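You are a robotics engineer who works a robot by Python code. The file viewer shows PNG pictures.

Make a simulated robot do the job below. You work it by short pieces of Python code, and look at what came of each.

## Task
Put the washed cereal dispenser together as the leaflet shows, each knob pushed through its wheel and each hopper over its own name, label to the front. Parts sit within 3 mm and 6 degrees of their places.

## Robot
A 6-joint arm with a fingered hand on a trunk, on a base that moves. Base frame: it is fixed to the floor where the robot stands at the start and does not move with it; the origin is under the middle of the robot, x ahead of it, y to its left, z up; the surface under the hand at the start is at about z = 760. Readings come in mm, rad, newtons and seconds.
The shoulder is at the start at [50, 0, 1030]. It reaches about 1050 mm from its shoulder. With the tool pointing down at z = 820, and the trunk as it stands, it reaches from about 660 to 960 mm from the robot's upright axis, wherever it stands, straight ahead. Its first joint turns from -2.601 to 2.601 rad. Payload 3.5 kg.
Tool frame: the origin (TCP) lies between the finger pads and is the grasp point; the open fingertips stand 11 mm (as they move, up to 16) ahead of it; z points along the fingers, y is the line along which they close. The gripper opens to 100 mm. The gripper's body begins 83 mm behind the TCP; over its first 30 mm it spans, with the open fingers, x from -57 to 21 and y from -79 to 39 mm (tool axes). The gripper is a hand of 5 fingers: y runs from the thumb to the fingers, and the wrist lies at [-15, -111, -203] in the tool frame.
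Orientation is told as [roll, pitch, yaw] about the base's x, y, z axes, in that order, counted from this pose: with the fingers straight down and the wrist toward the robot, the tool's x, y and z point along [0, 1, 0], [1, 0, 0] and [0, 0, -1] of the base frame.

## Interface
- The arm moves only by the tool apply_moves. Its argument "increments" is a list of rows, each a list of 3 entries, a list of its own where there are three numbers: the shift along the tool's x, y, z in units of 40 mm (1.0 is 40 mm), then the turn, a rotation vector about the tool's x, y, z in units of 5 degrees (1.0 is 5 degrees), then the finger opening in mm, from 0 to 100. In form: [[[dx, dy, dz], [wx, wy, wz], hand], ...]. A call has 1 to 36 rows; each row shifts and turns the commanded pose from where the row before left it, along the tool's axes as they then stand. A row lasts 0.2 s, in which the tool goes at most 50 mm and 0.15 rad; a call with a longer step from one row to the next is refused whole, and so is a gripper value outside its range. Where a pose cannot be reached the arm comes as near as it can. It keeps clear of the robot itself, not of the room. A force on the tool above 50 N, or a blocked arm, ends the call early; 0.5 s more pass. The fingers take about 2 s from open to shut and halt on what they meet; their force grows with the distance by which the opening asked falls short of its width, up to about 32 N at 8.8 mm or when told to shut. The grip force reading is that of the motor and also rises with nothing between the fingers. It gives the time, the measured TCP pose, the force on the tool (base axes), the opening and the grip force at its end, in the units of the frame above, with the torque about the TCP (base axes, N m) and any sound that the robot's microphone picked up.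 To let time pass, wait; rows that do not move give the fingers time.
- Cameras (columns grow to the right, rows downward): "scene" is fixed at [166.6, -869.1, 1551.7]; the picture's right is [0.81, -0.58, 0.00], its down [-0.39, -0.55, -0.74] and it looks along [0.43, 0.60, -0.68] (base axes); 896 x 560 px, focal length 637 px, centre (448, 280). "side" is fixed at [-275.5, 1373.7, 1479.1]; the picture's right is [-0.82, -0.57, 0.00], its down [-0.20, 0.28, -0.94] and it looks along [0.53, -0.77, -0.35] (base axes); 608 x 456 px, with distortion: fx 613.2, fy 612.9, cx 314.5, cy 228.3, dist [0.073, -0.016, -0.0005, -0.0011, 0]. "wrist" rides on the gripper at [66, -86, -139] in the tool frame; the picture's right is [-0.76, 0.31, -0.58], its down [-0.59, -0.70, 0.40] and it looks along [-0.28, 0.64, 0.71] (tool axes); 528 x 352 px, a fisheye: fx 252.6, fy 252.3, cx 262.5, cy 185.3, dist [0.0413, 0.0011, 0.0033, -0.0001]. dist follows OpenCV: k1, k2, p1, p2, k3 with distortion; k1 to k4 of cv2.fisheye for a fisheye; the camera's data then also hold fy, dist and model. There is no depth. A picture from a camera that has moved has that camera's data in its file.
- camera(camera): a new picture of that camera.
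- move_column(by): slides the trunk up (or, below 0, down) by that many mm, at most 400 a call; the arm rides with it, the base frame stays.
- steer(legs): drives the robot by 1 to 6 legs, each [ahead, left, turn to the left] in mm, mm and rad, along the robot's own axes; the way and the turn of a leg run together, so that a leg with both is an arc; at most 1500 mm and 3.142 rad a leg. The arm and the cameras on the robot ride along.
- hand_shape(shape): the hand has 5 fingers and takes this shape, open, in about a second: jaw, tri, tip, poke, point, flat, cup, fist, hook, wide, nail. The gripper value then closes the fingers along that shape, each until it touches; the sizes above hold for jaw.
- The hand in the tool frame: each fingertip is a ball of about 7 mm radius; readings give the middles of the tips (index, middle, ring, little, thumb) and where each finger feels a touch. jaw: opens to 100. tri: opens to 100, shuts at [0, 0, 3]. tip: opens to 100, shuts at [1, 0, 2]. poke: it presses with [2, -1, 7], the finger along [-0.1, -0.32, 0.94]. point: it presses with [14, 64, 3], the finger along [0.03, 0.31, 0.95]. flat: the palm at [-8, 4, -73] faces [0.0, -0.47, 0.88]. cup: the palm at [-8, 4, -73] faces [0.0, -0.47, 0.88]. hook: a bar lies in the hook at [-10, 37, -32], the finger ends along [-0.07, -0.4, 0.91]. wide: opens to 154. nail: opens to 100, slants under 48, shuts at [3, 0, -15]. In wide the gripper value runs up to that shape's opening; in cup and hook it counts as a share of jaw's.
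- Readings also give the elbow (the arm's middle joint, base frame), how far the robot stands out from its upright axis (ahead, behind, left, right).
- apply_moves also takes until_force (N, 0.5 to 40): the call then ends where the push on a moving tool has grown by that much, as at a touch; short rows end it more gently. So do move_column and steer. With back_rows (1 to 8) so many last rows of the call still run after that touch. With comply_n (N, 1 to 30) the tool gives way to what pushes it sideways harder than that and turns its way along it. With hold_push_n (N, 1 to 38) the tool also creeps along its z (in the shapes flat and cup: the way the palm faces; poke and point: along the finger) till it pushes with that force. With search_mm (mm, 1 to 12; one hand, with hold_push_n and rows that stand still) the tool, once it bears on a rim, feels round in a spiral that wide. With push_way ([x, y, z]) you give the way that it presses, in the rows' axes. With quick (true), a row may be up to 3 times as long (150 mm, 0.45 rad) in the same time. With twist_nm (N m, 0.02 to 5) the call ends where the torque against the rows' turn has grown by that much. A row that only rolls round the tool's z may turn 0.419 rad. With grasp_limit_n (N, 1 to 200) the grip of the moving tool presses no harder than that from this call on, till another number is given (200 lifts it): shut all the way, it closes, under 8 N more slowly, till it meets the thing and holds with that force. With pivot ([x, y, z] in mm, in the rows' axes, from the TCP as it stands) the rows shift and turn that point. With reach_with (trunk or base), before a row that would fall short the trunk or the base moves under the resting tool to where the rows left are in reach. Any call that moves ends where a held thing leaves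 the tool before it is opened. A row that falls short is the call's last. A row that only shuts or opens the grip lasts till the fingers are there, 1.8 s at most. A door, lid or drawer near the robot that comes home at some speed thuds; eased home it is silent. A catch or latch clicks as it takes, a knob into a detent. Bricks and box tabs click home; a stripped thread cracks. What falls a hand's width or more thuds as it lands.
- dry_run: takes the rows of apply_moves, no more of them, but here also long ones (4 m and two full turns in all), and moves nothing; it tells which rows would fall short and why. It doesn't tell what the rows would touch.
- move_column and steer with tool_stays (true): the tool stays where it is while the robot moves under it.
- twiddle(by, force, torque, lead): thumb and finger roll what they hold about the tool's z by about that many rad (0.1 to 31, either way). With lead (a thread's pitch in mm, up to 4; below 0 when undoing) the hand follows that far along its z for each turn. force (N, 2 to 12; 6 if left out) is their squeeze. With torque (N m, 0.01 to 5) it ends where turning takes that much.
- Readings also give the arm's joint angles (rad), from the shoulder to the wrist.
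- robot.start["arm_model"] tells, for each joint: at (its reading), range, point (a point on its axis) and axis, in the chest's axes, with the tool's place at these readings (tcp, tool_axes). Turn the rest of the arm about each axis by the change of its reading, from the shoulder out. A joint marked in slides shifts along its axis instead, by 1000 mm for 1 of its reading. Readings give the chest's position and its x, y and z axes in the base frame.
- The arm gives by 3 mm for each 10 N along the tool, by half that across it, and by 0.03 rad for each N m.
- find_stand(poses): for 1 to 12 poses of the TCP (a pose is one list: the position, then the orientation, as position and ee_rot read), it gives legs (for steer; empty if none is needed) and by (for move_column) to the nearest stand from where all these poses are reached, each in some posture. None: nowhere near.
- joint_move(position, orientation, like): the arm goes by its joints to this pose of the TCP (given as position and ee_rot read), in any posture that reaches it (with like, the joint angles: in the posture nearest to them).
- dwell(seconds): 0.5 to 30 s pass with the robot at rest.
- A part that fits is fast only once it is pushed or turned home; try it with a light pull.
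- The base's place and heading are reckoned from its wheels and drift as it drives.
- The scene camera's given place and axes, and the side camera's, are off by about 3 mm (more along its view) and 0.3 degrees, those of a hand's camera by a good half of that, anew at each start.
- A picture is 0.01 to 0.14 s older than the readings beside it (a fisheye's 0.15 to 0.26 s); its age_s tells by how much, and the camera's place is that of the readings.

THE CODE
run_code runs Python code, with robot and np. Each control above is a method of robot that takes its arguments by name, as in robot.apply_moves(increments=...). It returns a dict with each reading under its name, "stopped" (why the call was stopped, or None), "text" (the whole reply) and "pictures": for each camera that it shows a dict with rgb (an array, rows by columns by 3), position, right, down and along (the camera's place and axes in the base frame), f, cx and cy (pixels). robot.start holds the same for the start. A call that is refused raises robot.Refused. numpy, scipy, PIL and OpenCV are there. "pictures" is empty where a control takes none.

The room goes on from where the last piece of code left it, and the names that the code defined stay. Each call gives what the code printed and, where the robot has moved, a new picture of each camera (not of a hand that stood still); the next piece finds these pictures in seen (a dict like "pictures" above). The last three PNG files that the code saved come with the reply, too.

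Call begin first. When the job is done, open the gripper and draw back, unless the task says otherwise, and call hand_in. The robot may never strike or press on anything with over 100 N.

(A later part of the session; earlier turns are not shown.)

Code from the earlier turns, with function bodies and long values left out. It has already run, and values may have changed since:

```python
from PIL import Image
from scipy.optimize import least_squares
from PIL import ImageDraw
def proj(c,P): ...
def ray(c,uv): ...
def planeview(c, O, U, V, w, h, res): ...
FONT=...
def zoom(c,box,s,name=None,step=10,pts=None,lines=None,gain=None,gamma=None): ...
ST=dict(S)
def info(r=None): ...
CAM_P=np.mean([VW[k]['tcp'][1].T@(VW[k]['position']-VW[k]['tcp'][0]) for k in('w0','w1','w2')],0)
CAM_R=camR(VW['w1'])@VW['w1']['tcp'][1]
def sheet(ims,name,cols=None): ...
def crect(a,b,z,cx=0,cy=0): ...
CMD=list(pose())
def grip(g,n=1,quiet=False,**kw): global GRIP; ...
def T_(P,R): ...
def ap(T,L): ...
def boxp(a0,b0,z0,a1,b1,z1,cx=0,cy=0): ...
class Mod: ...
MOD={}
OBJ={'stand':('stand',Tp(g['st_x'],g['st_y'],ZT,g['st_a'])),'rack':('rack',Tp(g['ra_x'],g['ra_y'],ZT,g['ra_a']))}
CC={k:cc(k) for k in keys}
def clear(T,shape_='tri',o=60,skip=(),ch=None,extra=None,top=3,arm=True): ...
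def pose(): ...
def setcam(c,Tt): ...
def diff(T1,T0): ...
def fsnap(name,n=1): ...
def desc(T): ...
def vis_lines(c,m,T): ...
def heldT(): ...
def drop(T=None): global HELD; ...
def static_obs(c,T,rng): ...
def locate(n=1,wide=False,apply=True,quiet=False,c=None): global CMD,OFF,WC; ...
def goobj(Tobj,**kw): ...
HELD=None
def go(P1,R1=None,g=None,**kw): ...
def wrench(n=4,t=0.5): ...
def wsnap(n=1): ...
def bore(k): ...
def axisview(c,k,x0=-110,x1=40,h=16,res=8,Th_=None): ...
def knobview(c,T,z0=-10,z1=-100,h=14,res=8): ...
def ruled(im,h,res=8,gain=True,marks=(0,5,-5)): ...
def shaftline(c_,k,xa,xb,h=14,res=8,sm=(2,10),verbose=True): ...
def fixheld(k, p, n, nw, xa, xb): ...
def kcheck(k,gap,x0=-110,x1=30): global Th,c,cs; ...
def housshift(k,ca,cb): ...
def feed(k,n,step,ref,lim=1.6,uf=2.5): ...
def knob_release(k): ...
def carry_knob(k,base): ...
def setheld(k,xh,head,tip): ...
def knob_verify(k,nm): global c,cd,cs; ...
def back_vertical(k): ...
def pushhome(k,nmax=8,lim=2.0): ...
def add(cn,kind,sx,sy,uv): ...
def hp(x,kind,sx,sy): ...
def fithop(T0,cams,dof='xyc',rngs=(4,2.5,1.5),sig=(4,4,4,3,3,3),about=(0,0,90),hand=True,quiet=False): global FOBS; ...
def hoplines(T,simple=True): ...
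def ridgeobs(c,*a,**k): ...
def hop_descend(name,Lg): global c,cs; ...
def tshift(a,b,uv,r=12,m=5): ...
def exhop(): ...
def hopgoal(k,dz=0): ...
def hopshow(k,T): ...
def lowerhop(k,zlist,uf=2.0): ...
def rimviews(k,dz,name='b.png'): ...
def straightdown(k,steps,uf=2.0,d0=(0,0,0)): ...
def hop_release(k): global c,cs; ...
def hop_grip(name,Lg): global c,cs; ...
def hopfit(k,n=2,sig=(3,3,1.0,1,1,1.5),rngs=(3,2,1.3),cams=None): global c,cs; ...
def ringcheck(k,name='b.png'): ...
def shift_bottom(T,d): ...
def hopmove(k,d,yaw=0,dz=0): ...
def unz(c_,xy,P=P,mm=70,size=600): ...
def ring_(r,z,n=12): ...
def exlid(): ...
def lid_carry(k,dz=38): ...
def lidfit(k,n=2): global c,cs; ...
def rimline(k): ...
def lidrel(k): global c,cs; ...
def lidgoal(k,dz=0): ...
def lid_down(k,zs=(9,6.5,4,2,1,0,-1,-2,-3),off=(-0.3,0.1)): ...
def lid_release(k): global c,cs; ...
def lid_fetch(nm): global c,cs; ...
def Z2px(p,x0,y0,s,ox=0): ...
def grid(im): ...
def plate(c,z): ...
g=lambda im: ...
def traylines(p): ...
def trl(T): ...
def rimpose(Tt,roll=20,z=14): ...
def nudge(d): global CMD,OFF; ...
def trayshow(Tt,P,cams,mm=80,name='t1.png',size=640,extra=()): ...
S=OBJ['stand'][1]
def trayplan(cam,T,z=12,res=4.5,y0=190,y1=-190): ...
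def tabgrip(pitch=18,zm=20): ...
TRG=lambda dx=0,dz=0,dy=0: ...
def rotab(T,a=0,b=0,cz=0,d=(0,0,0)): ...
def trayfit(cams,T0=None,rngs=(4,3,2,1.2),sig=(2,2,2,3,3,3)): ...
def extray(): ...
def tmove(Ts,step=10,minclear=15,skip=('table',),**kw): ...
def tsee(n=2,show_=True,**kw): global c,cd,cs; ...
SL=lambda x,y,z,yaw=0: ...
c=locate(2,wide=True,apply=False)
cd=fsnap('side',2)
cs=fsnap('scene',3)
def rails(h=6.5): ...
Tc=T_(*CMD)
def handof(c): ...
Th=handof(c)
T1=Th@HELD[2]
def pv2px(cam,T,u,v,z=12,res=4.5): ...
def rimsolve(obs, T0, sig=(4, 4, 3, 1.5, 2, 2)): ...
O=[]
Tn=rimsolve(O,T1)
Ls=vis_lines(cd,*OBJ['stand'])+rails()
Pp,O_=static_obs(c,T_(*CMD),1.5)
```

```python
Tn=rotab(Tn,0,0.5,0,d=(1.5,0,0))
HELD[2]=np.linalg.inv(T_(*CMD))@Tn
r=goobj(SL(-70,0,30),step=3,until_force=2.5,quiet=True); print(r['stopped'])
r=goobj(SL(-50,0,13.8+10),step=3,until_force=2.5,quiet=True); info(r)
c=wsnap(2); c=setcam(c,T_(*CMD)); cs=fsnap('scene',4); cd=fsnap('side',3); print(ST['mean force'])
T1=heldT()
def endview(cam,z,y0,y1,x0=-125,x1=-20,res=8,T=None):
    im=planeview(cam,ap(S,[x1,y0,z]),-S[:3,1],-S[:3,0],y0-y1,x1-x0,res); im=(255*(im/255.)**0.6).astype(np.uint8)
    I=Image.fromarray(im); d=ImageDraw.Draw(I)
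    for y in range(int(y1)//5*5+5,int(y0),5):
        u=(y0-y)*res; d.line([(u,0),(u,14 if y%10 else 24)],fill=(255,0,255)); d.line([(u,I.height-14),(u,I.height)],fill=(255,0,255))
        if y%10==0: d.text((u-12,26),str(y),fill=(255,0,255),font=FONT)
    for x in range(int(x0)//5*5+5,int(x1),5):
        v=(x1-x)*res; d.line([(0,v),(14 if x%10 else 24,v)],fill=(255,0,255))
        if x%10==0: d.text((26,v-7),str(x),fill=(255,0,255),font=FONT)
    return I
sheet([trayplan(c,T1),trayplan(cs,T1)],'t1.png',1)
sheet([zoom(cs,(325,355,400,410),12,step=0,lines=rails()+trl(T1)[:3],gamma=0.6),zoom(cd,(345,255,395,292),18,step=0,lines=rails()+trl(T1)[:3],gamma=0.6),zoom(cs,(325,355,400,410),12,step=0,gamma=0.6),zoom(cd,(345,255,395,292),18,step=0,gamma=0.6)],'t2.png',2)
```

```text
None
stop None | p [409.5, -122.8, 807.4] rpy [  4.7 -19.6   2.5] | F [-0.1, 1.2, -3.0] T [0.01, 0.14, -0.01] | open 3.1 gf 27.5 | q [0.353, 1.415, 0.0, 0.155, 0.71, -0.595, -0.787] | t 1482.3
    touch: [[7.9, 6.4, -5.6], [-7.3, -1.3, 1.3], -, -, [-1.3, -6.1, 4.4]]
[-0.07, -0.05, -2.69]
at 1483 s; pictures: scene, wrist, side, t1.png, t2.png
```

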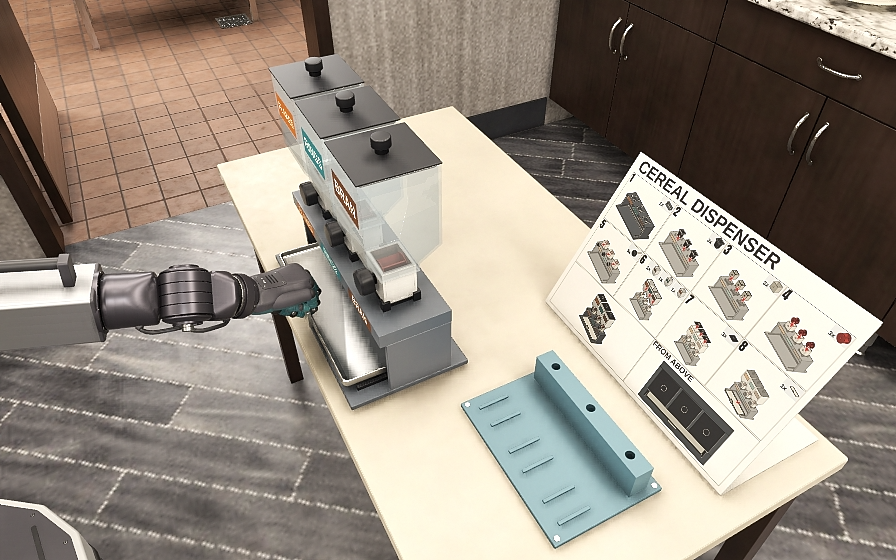

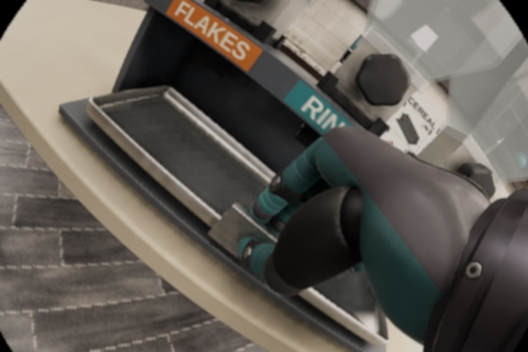

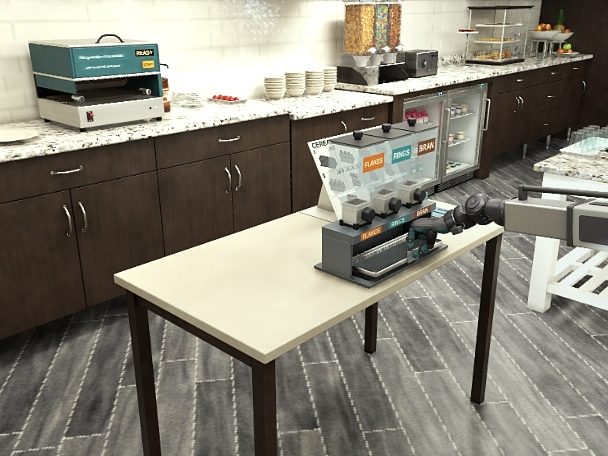

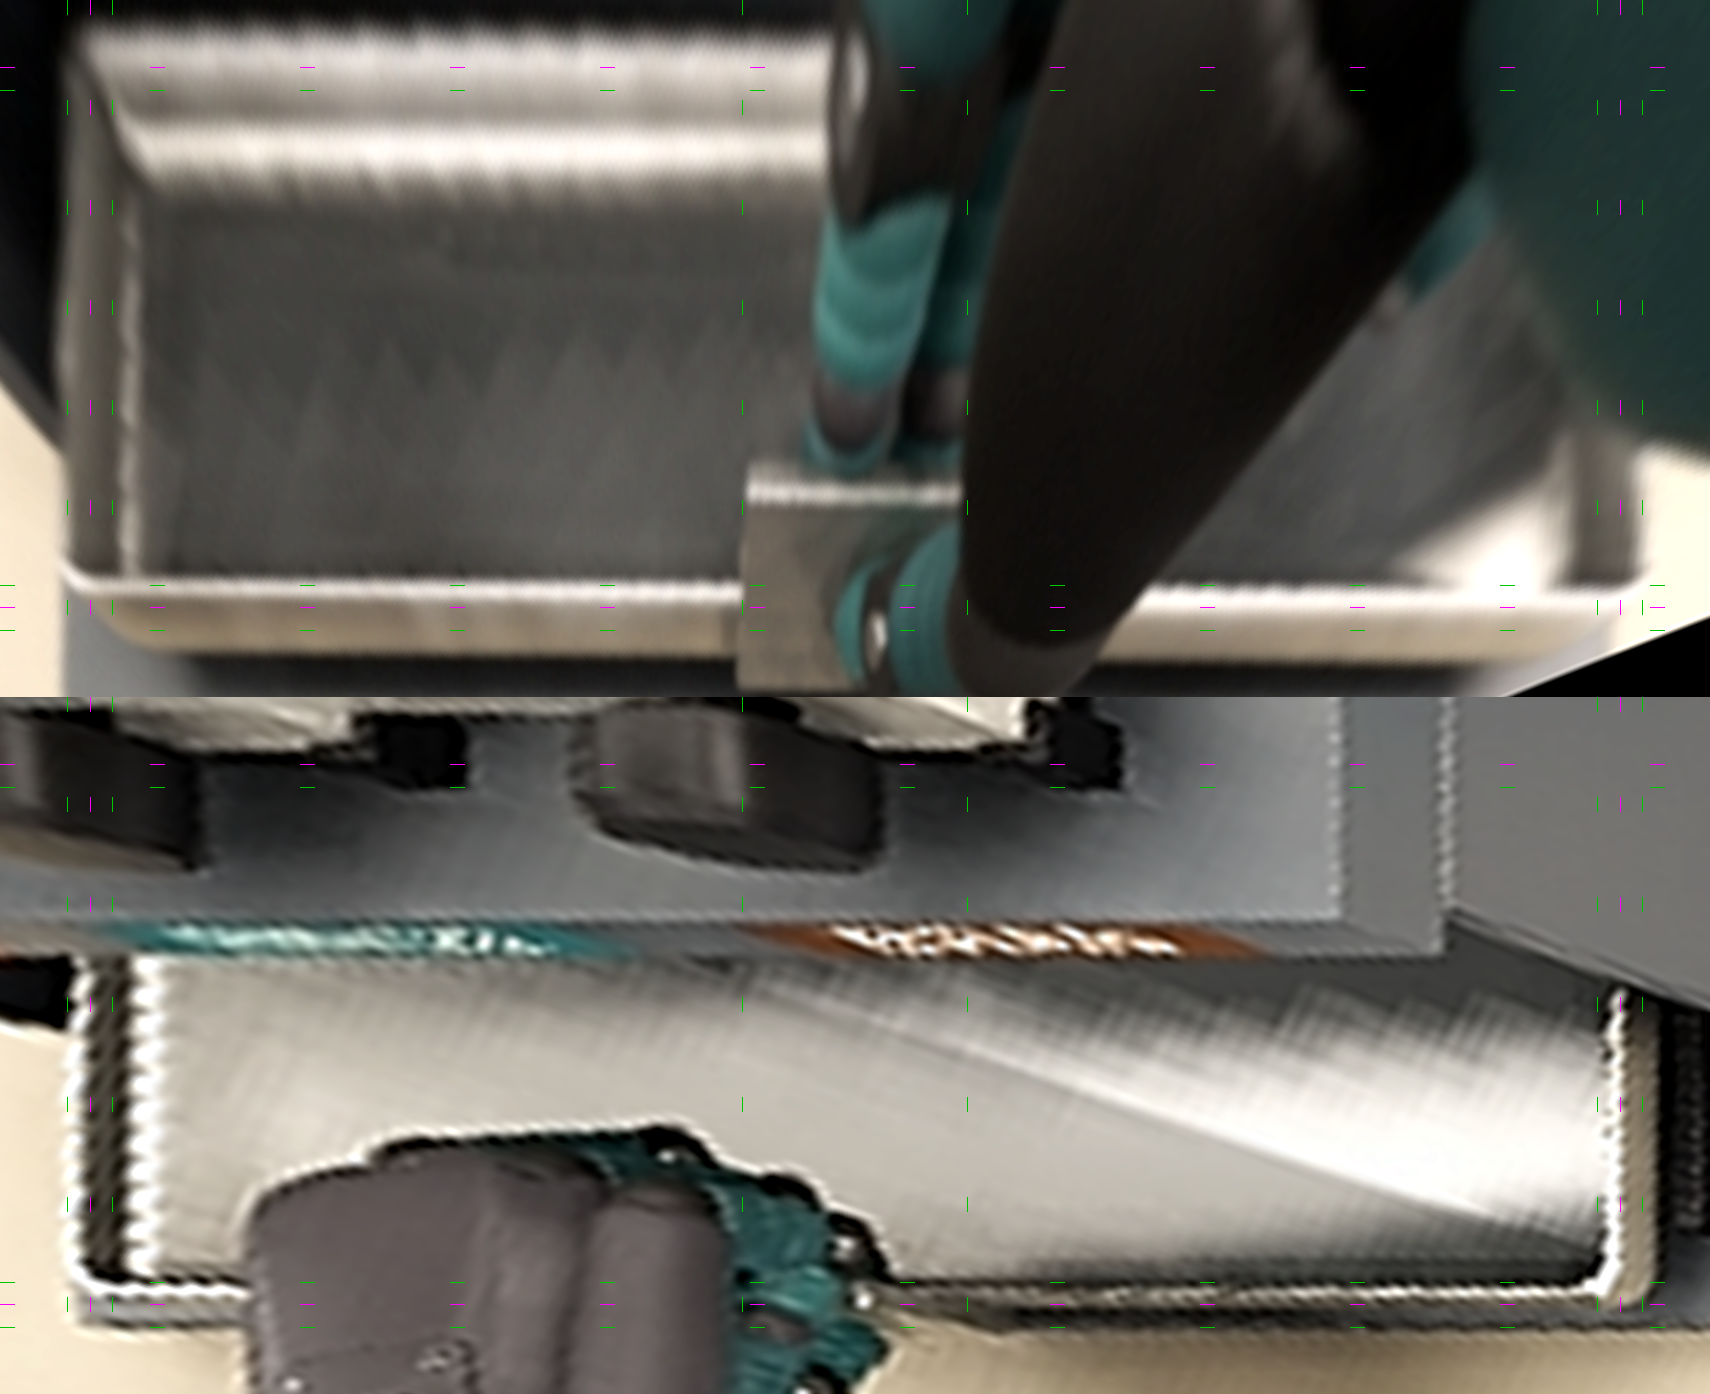

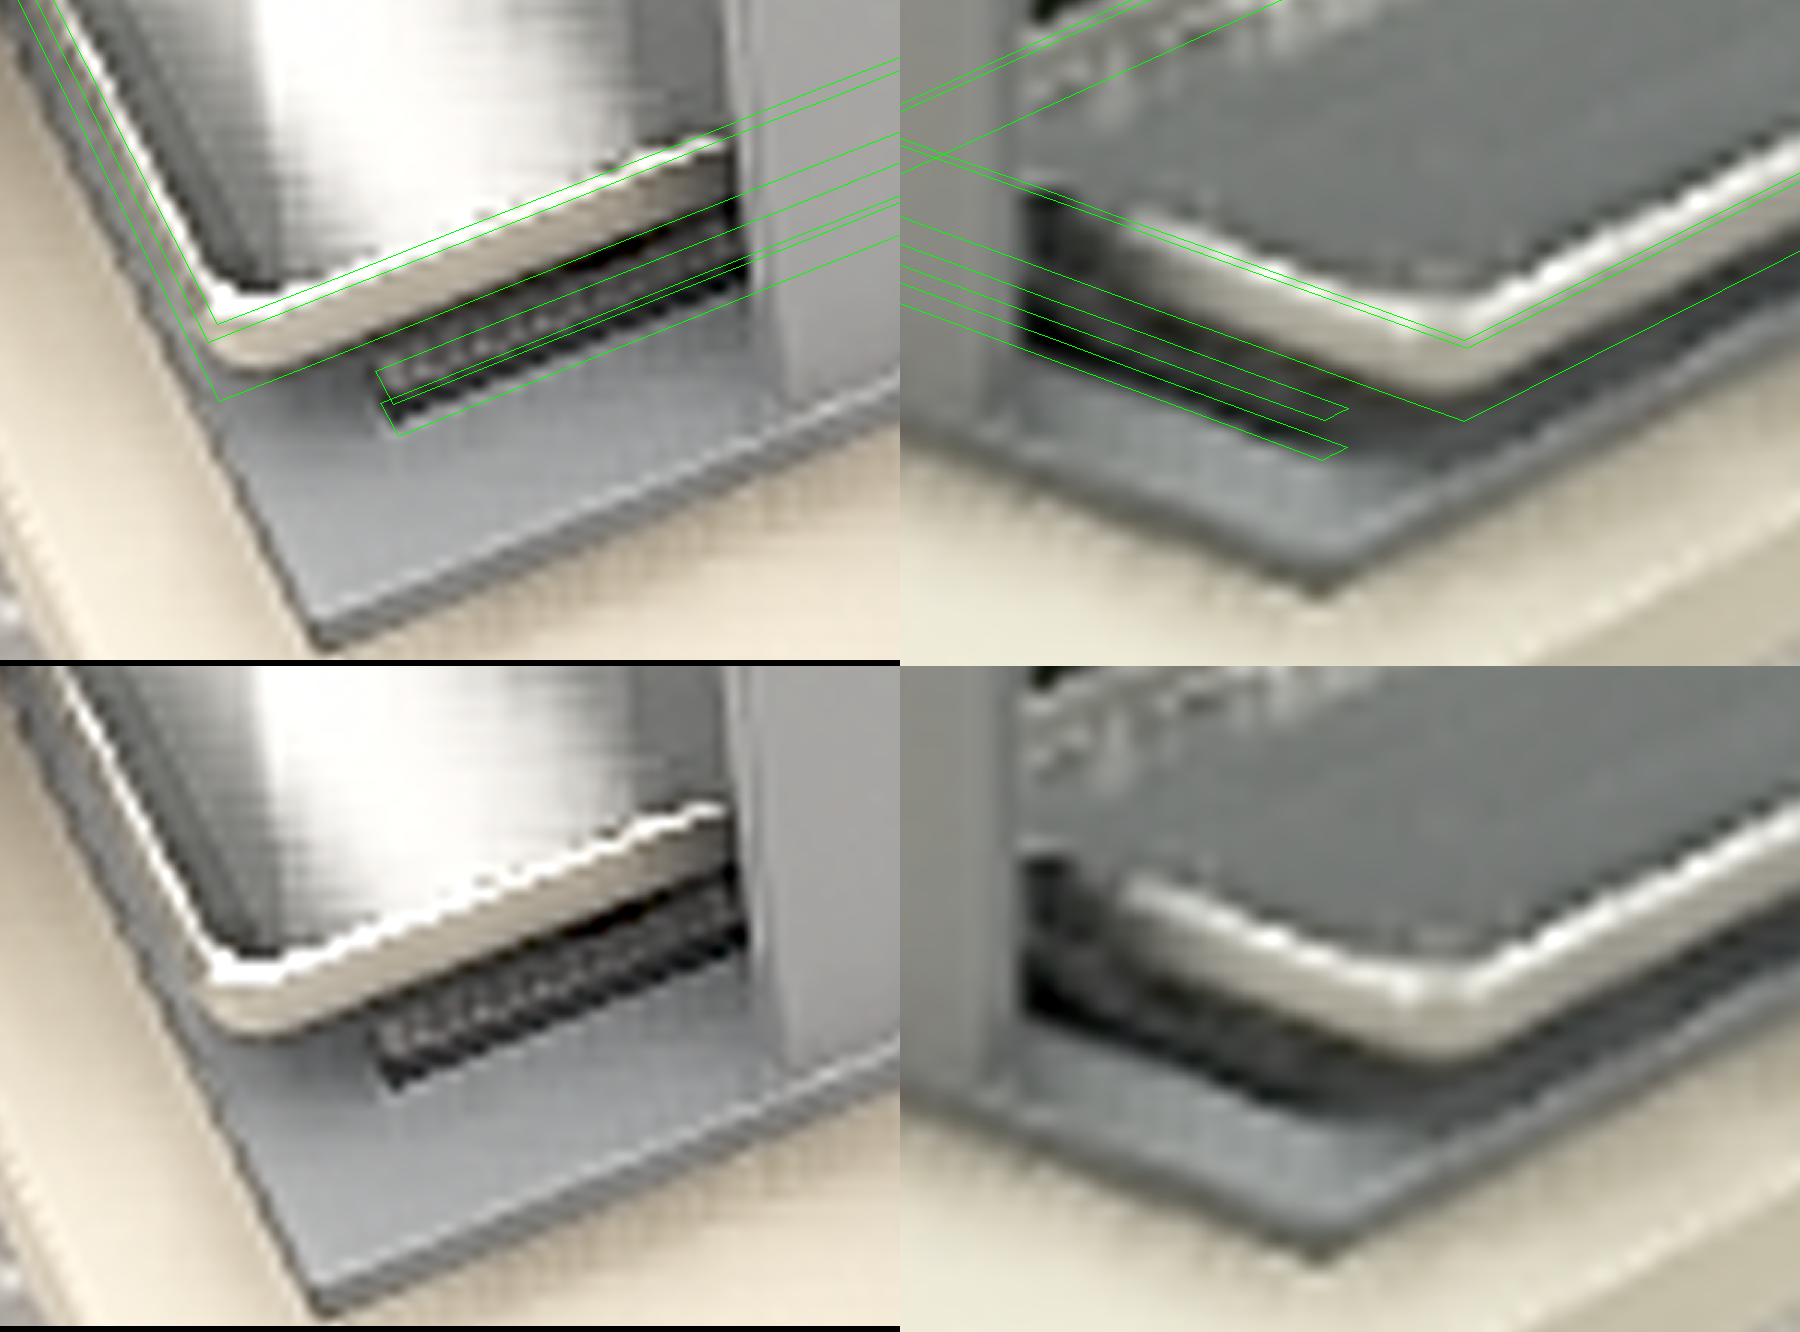

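```python
HELD[2]=np.linalg.inv(T_(*CMD))@rotab(heldT(),0.35,0,0,d=(1.2,0,1.0))
F0,Tq0=wrench(2); print(F0,Tq0)
for dz in (8,6,4.5,3,1.5,0.3,-1,-2):
    r=goobj(SL(-48,0,13.8+dz),step=1.5,until_force=2.5,quiet=True); F,Tq=wrench(2)
    print(dz,'F',(S[:3,:3].T@F).round(1),'T',(S[:3,:3].T@Tq).round(2),bool(r['stopped']),r['touch'][0])
    if r['stopped'] or F[2]>-1.6 or abs((Tq-Tq0)[0])>0.06 or abs((Tq-Tq0)[1])>0.09: break
c=wsnap(2); c=setcam(c,T_(*CMD)); cs=fsnap('scene',4); cd=fsnap('side',3)
T1=heldT()
def ends(T1): sheet([zoom(cs,(325,355,400,410),12,step=0,lines=rails()+trl(T1)[:3],gamma=0.6),zoom(cd,(345,255,395,292),18,step=0,lines=rails()+trl(T1)[:3],gamma=0.6),zoom(cs,(325,355,400,410),12,step=0,gamma=0.6),zoom(cd,(345,255,395,292),18,step=0,gamma=0.6)],'t2.png',2)
ends(T1)
```

```text
[ 0.  -0.5 -3.2] [ 0.01  0.19 -0.01]
8 F [ 0.5  0.4 -3. ] T [-0.02  0.16  0.  ] False [7.7, 6.0, -6.1]
6 F [ 0.3 -0.1 -2.7] T [0.03 0.16 0.02] False [7.8, 5.9, -6.1]
4.5 F [ 0.  -0.6 -3.3] T [-0.03  0.16  0.02] False [7.6, 5.8, -5.8]
3 F [ 0.3 -0.4 -3.5] T [0.   0.16 0.  ] False [7.9, 5.5, -5.8]
1.5 F [-0.1  0.1 -3.1] T [-0.    0.18 -0.01] False [8.1, 5.8, -6.0]
0.3 F [-0.4  0.1 -2.4] T [-0.01  0.15  0.01] False [7.4, 4.8, -4.9]
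stop stopped in row 1: the force on the tool changed by as much as was asked; the commanded pose now lies on the row's line, as far along as the tool got | p [408.8, -122.8, 797.8] rpy [  4.4 -19.6   2.6] | F [-0.3, 0.3, -2.9] T [0.06, 0.16, 0.0] | open 2.9 gf 27.8 | q [0.351, 1.4, 0.0, 0.157, 0.719, -0.579, -0.803] | t 1495.1
    touch: [[8.4, 5.5, -4.9], [-8.1, -1.4, 2.8], -, -, [-1.7, -6.5, 3.9]]
    err [-0.12  0.39  0.57  0.17 -0.12  0.15]
-1 F [ 0.3 -0.6 -1.9] T [0.   0.15 0.02] True [8.4, 5.5, -4.9]
at 1497 s; pictures: scene, wrist, side, t2.png
```

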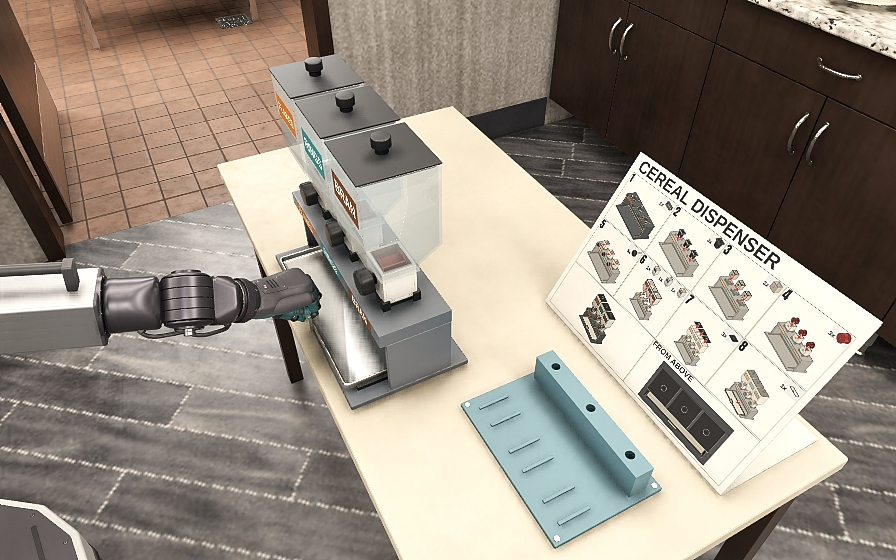

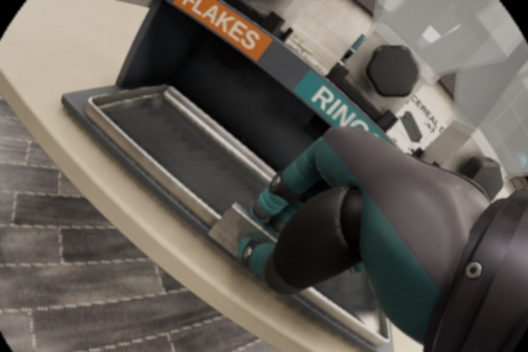

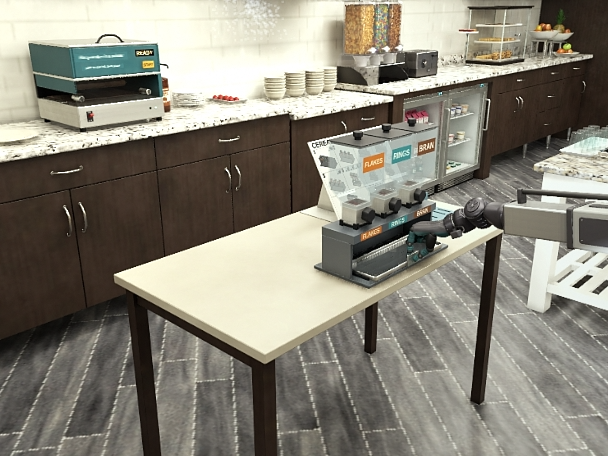

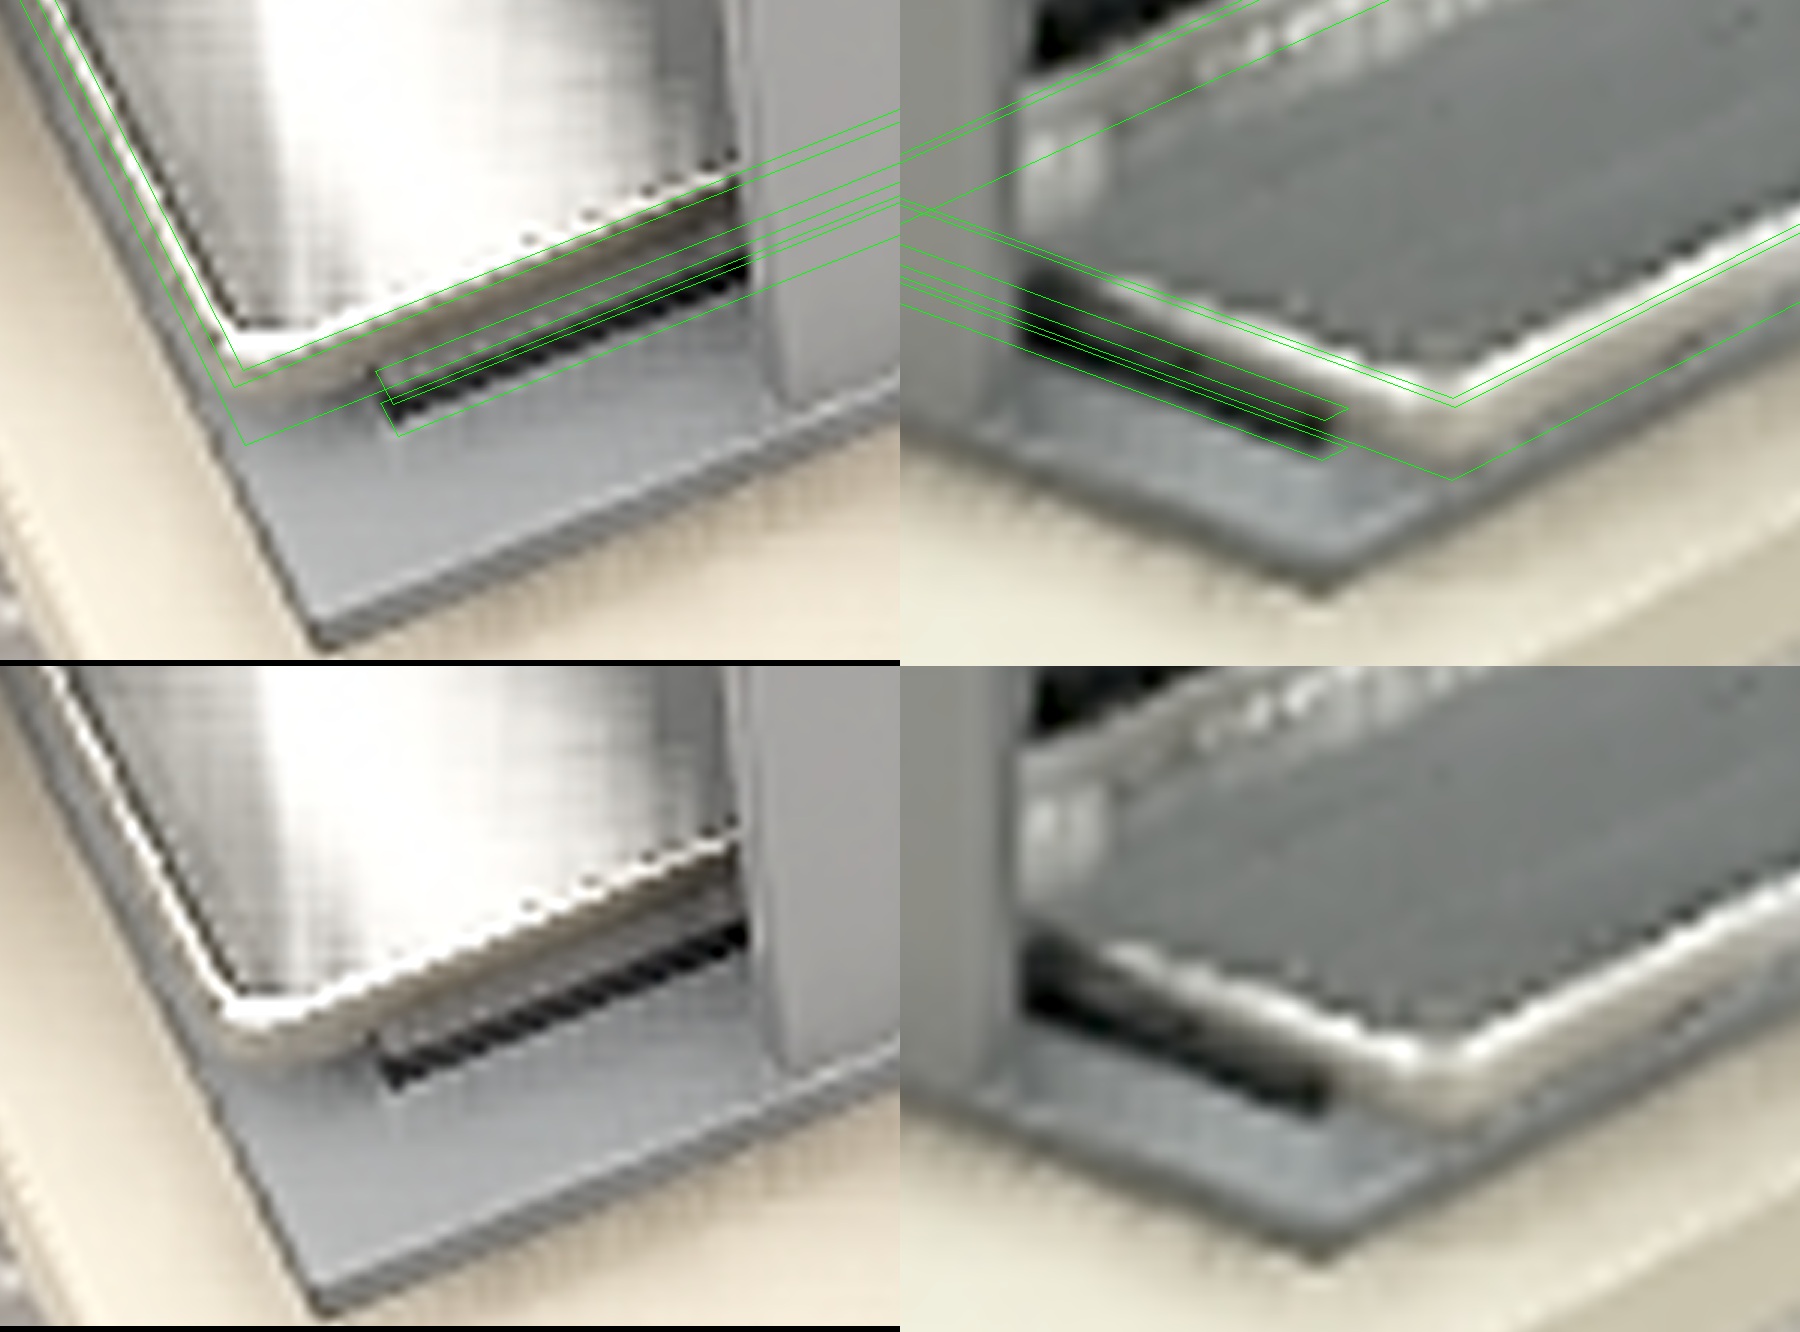

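```python
r=goobj(SL(-48,0,13.8+1.3),step=1.5,quiet=True)
r=goobj(SL(-31,0,13.8+1.3),step=2.5,until_force=3,quiet=True); print(r['stopped'])
def st_pos(): return ap(np.linalg.inv(S)@T_(*pose())@HELD[2],[0,0,0]).round(1)
for x in (-29,-27.5,-26,-24.5,-23,-21.5,-20):
    r=goobj(SL(x,0,13.8+1.0),step=1.5,until_force=3.5,quiet=True); F,Tq=wrench(2); Fl=S[:3,:3].T@F
    print(x,st_pos(),'F',Fl.round(1),'T',(S[:3,:3].T@Tq).round(2),bool(r['stopped']),r['touch'][0])
    if r['stopped'] or Fl[0]<-1.6: break
c=wsnap(2); c=setcam(c,T_(*CMD)); cs=fsnap('scene',4); cd=fsnap('side',3)
T1=heldT(); ends(T1); print(desc(np.linalg.inv(S)@T1))
sheet([endview(cs,13.8+12,200,100),endview(cs,13.8+12,-100,-200)],'t1.png',2)
```

```text
None
-29 [-27.7  -0.8  14.1] F [-0.4  0.2 -3.2] T [-0.03  0.15 -0.02] False [7.6, 5.1, -4.9]
-27.5 [-25.8   0.2  13.6] F [ 0.1  0.4 -2.9] T [ 0.01  0.15 -0.02] False [7.6, 5.0, -5.1]
-26 [-24.9   1.4  13.8] F [ 0.4  0.1 -2.9] T [ 0.01  0.12 -0.01] False [9.9, 5.6, -3.0]
stop stopped in row 1: the force on the tool changed by as much as was asked; the commanded pose now lies on the row's line, as far along as the tool got | p [433.0, -125.8, 798.4] rpy [  4.4 -19.5   2.6] | F [-0.4, -0.1, -2.6] T [0.01, 0.1, -0.03] | open 4.4 gf 28.1 | q [0.344, 1.405, 0.0, 0.18, 0.707, -0.579, -0.787] | t 1505.2
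    touch: [[8.2, 5.1, -2.6], [-8.4, -1.1, 1.6], -, -, [-0.1, -6.3, 3.8]]
    err [ 0.79  0.49 -0.83  0.22 -0.01  0.17]
-24.5 [-23.8   0.9  14. ] F [ 0.1 -0.1 -2.6] T [-0.    0.11  0.03] True [8.2, 5.1, -2.6]
[-23.8    0.89  13.94   0.22   0.03   0.17]
at 1507 s; pictures: scene, wrist, side, t2.png, t1.png
```

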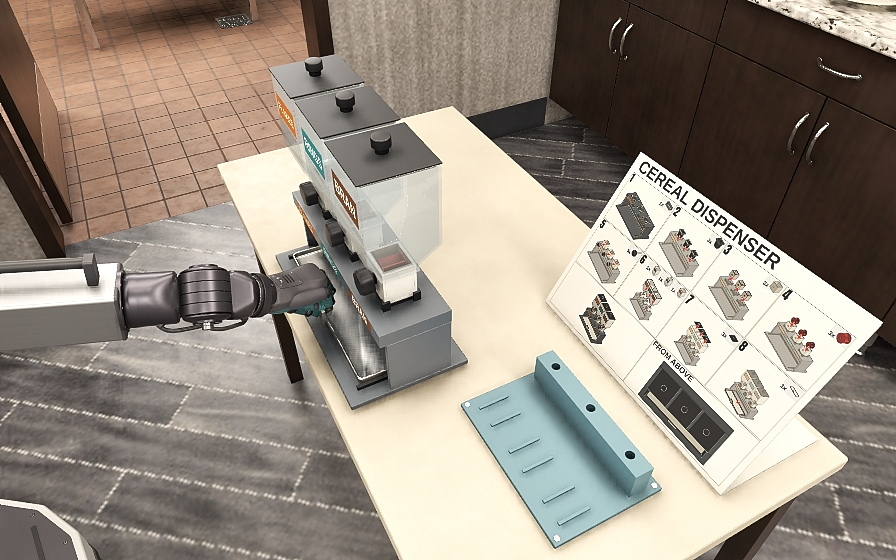

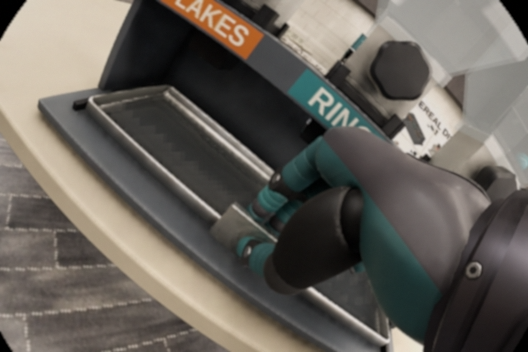

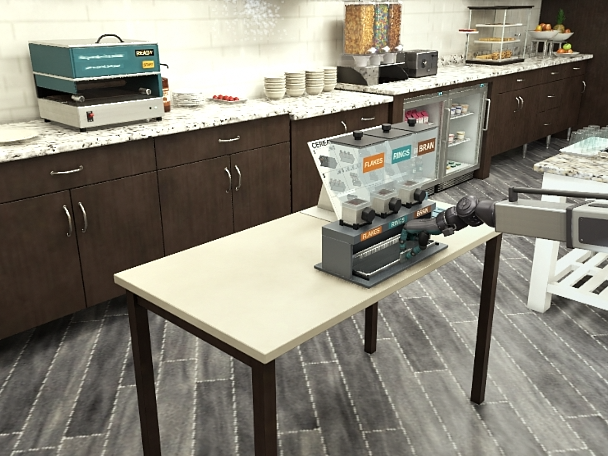

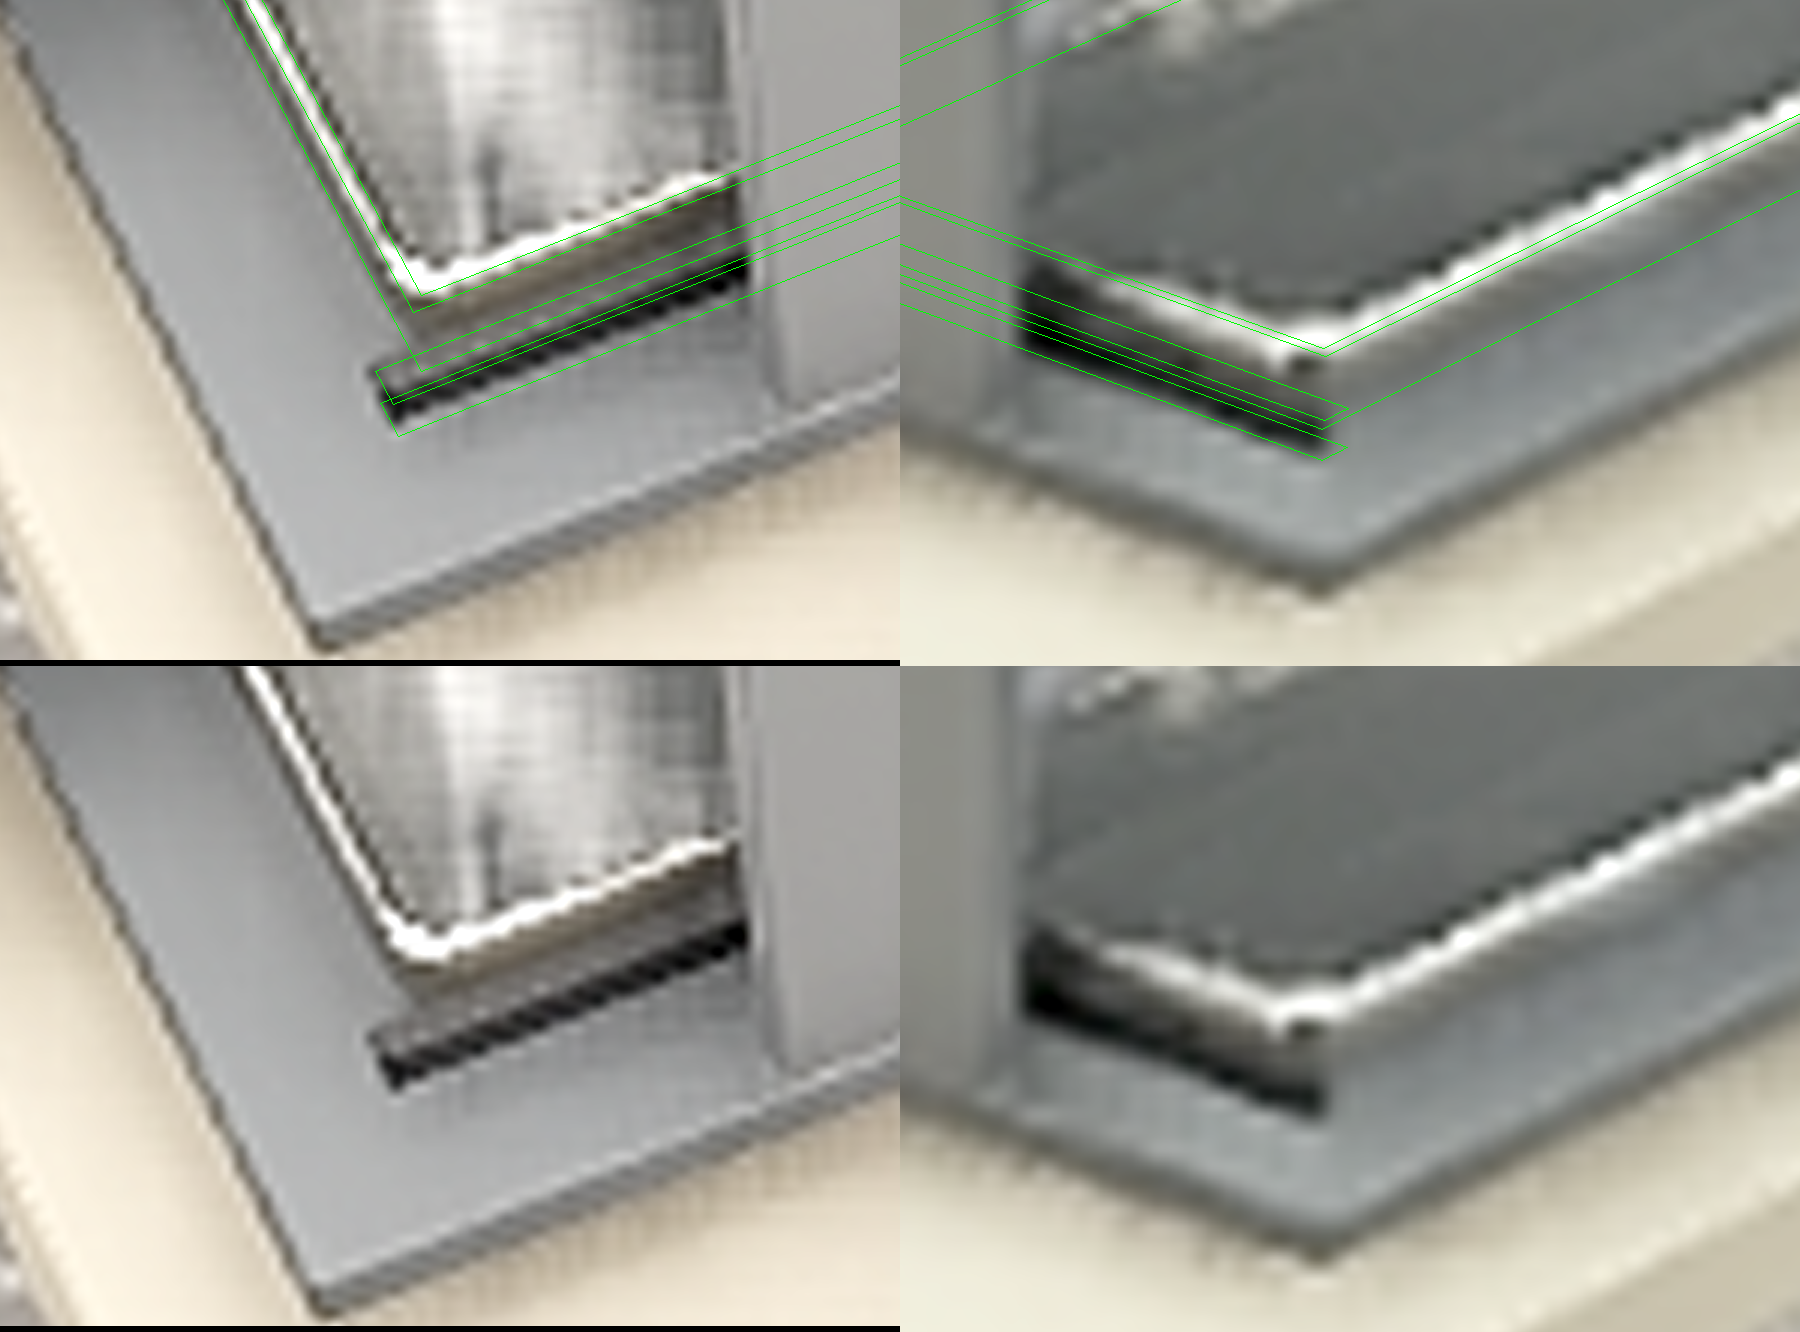

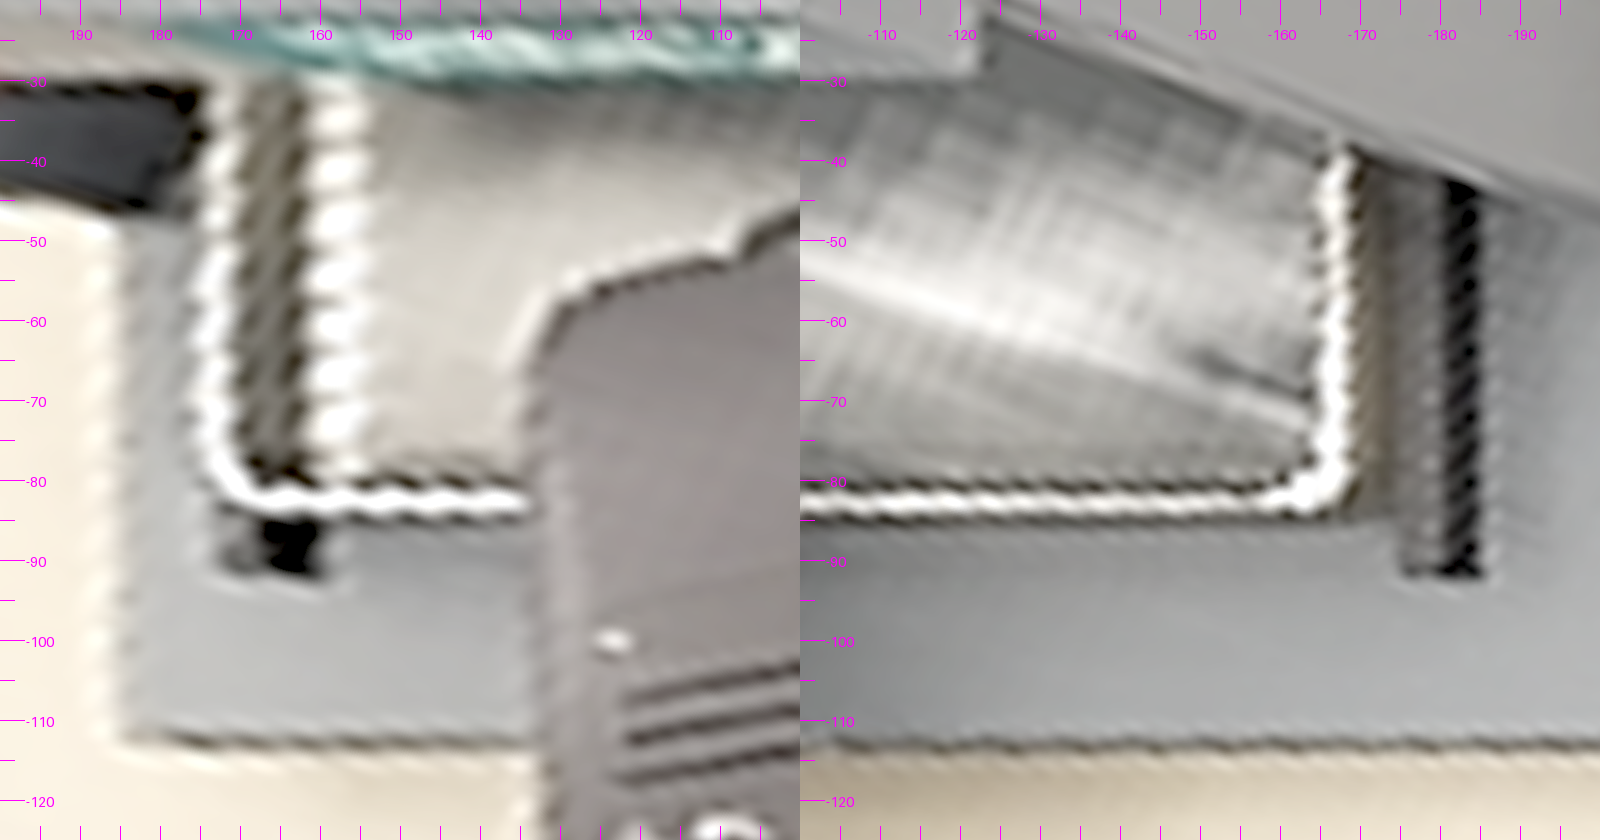

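```python
Tnow=heldT(); OBJ['standb']=('standb',S); 
MOD['tab']=Mod([crect(6,50,32,-63,0)],[boxp(6,50,0,6,50,32,-63,0)]); OBJ['tab']=('tab',Tnow)
MOD['slab']=Mod([crect(115,400,141,2.5,0)],[boxp(115,400,119,115,400,141,2.5,0)]); OBJ['slab']=('slab',S)
sk=['stand','standb','table']
for o in (20,26):
    for d in ([0,0,0],[-2,0,8],[-4,0,14],[-8,0,19],[-16,0,22],[-40,0,26]):
        Tq_=T_(CMD[0]+S[:3,:3]@np.array(d,float),CMD[1]); print(o,d,clear(Tq_,'tri',o,skip=sk,top=2))
for n in ('standb','tab','slab'): del OBJ[n]
```

```text
20 [0, 0, 0] [(1.4, 'tab', [8, 18, 4]), (13.8, 'slab', [-7, 36, -57])]
20 [-2, 0, 8] [(0.1, 'tab', [8, 18, 4]), (10.7, 'slab', [-8, 38, -51])]
20 [-4, 0, 14] [(2.8, 'tab', [9, 18, 4]), (8.8, 'slab', [-8, 40, -44])]
20 [-8, 0, 19] [(6.1, 'tab', [-8, 18, 4]), (9.2, 'slab', [-8, 43, -38])]
20 [-16, 0, 22] [(8.4, 'tab', [-8, 18, 4]), (14.4, 'slab', [-8, 43, -38])]
20 [-40, 0, 26] [(21.9, 'tab', [-8, 18, 4]), (36.7, 'slab', [-8, 43, -38])]
26 [0, 0, 0] [(4.2, 'tab', [8, 20, 4]), (12.8, 'slab', [-7, 37, -57])]
26 [-2, 0, 8] [(3.0, 'tab', [8, 20, 4]), (9.4, 'slab', [-8, 40, -51])]
26 [-4, 0, 14] [(5.2, 'tab', [8, 21, 4]), (7.4, 'slab', [-8, 42, -44])]
26 [-8, 0, 19] [(7.5, 'slab', [-8, 44, -38]), (8.0, 'tab', [8, 20, 4])]
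26 [-16, 0, 22] [(9.4, 'tab', [-8, 20, 4]), (12.6, 'slab', [-8, 44, -38])]
26 [-40, 0, 26] [(20.7, 'tab', [-8, 20, 4]), (34.9, 'slab', [-8, 44, -38])]
at 1507 s; pictures: none, as the robot has not moved
```

```python
r=go(CMD[0]+S[:3,:3]@np.array([-0.7,-0.6,-0.6]),step=1,quiet=True); F,Tq=wrench(2); print(F,Tq,st_pos())
r=grip(0,n=2,grasp_limit_n=10,quiet=True); print(wrench(2))
drop(SL(-24.3,0.5,13.8))
r=grip(26,n=4); print(wrench(2))
P0=CMD[0].copy()
for d in ([-1,0,8],[-3,0,15],[-8,0,20],[-18,0,23],[-50,0,28]):
    r=go(P0+S[:3,:3]@np.array(d,float),step=3,until_force=2.5,quiet=True); print(d,r['stopped'],r.get('touch'))
    if r['stopped'] or r.get('touch'): break
c=locate(2,wide=True,apply=False); cs=fsnap('scene',6); cd=fsnap('side',4)
T1=OBJ['tray'][1]; ends(T1)
sheet([endview(cs,13.8+12,200,100),endview(cs,13.8+12,-100,-200)],'t1.png',2)
```

```text
[-0.1  -0.55 -2.85] [0.   0.11 0.01] [-24.4  -0.2  12. ]
(array([-0.05,  0.2 , -0.55]), array([-0.01,  0.04,  0.03]))
stop None | p [431.6, -126.3, 797.9] rpy [  4.2 -19.4   2.2] | F [0.6, -0.3, -0.2] T [0.02, -0.02, -0.01] | open 29.2 gf 0.1 | q [0.342, 1.405, 0.0, 0.18, 0.695, -0.576, -0.775] | t 1512.4
   tips [[8.7, 20.1, 2.7], [-9.0, 20.0, 3.5], [-23.3, -16.0, -41.4], [-33.7, -16.0, -50.1], [0.4, -21.4, 3.0]]
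(array([-0.9,  0.1,  0.2]), array([-0.02,  0.01, -0.01]))
[-1, 0, 8] None None
[-3, 0, 15] None None
[-8, 0, 20] None None
[-18, 0, 23] None None
[-50, 0, 28] None None
locate n 66 med 0.17 corr [ 5.58 -1.77 -0.97 -0.3   0.1  -0.36] sd [0.75 0.75 0.46]
at 1521 s; pictures: scene, wrist, side, t2.png, t1.png
```

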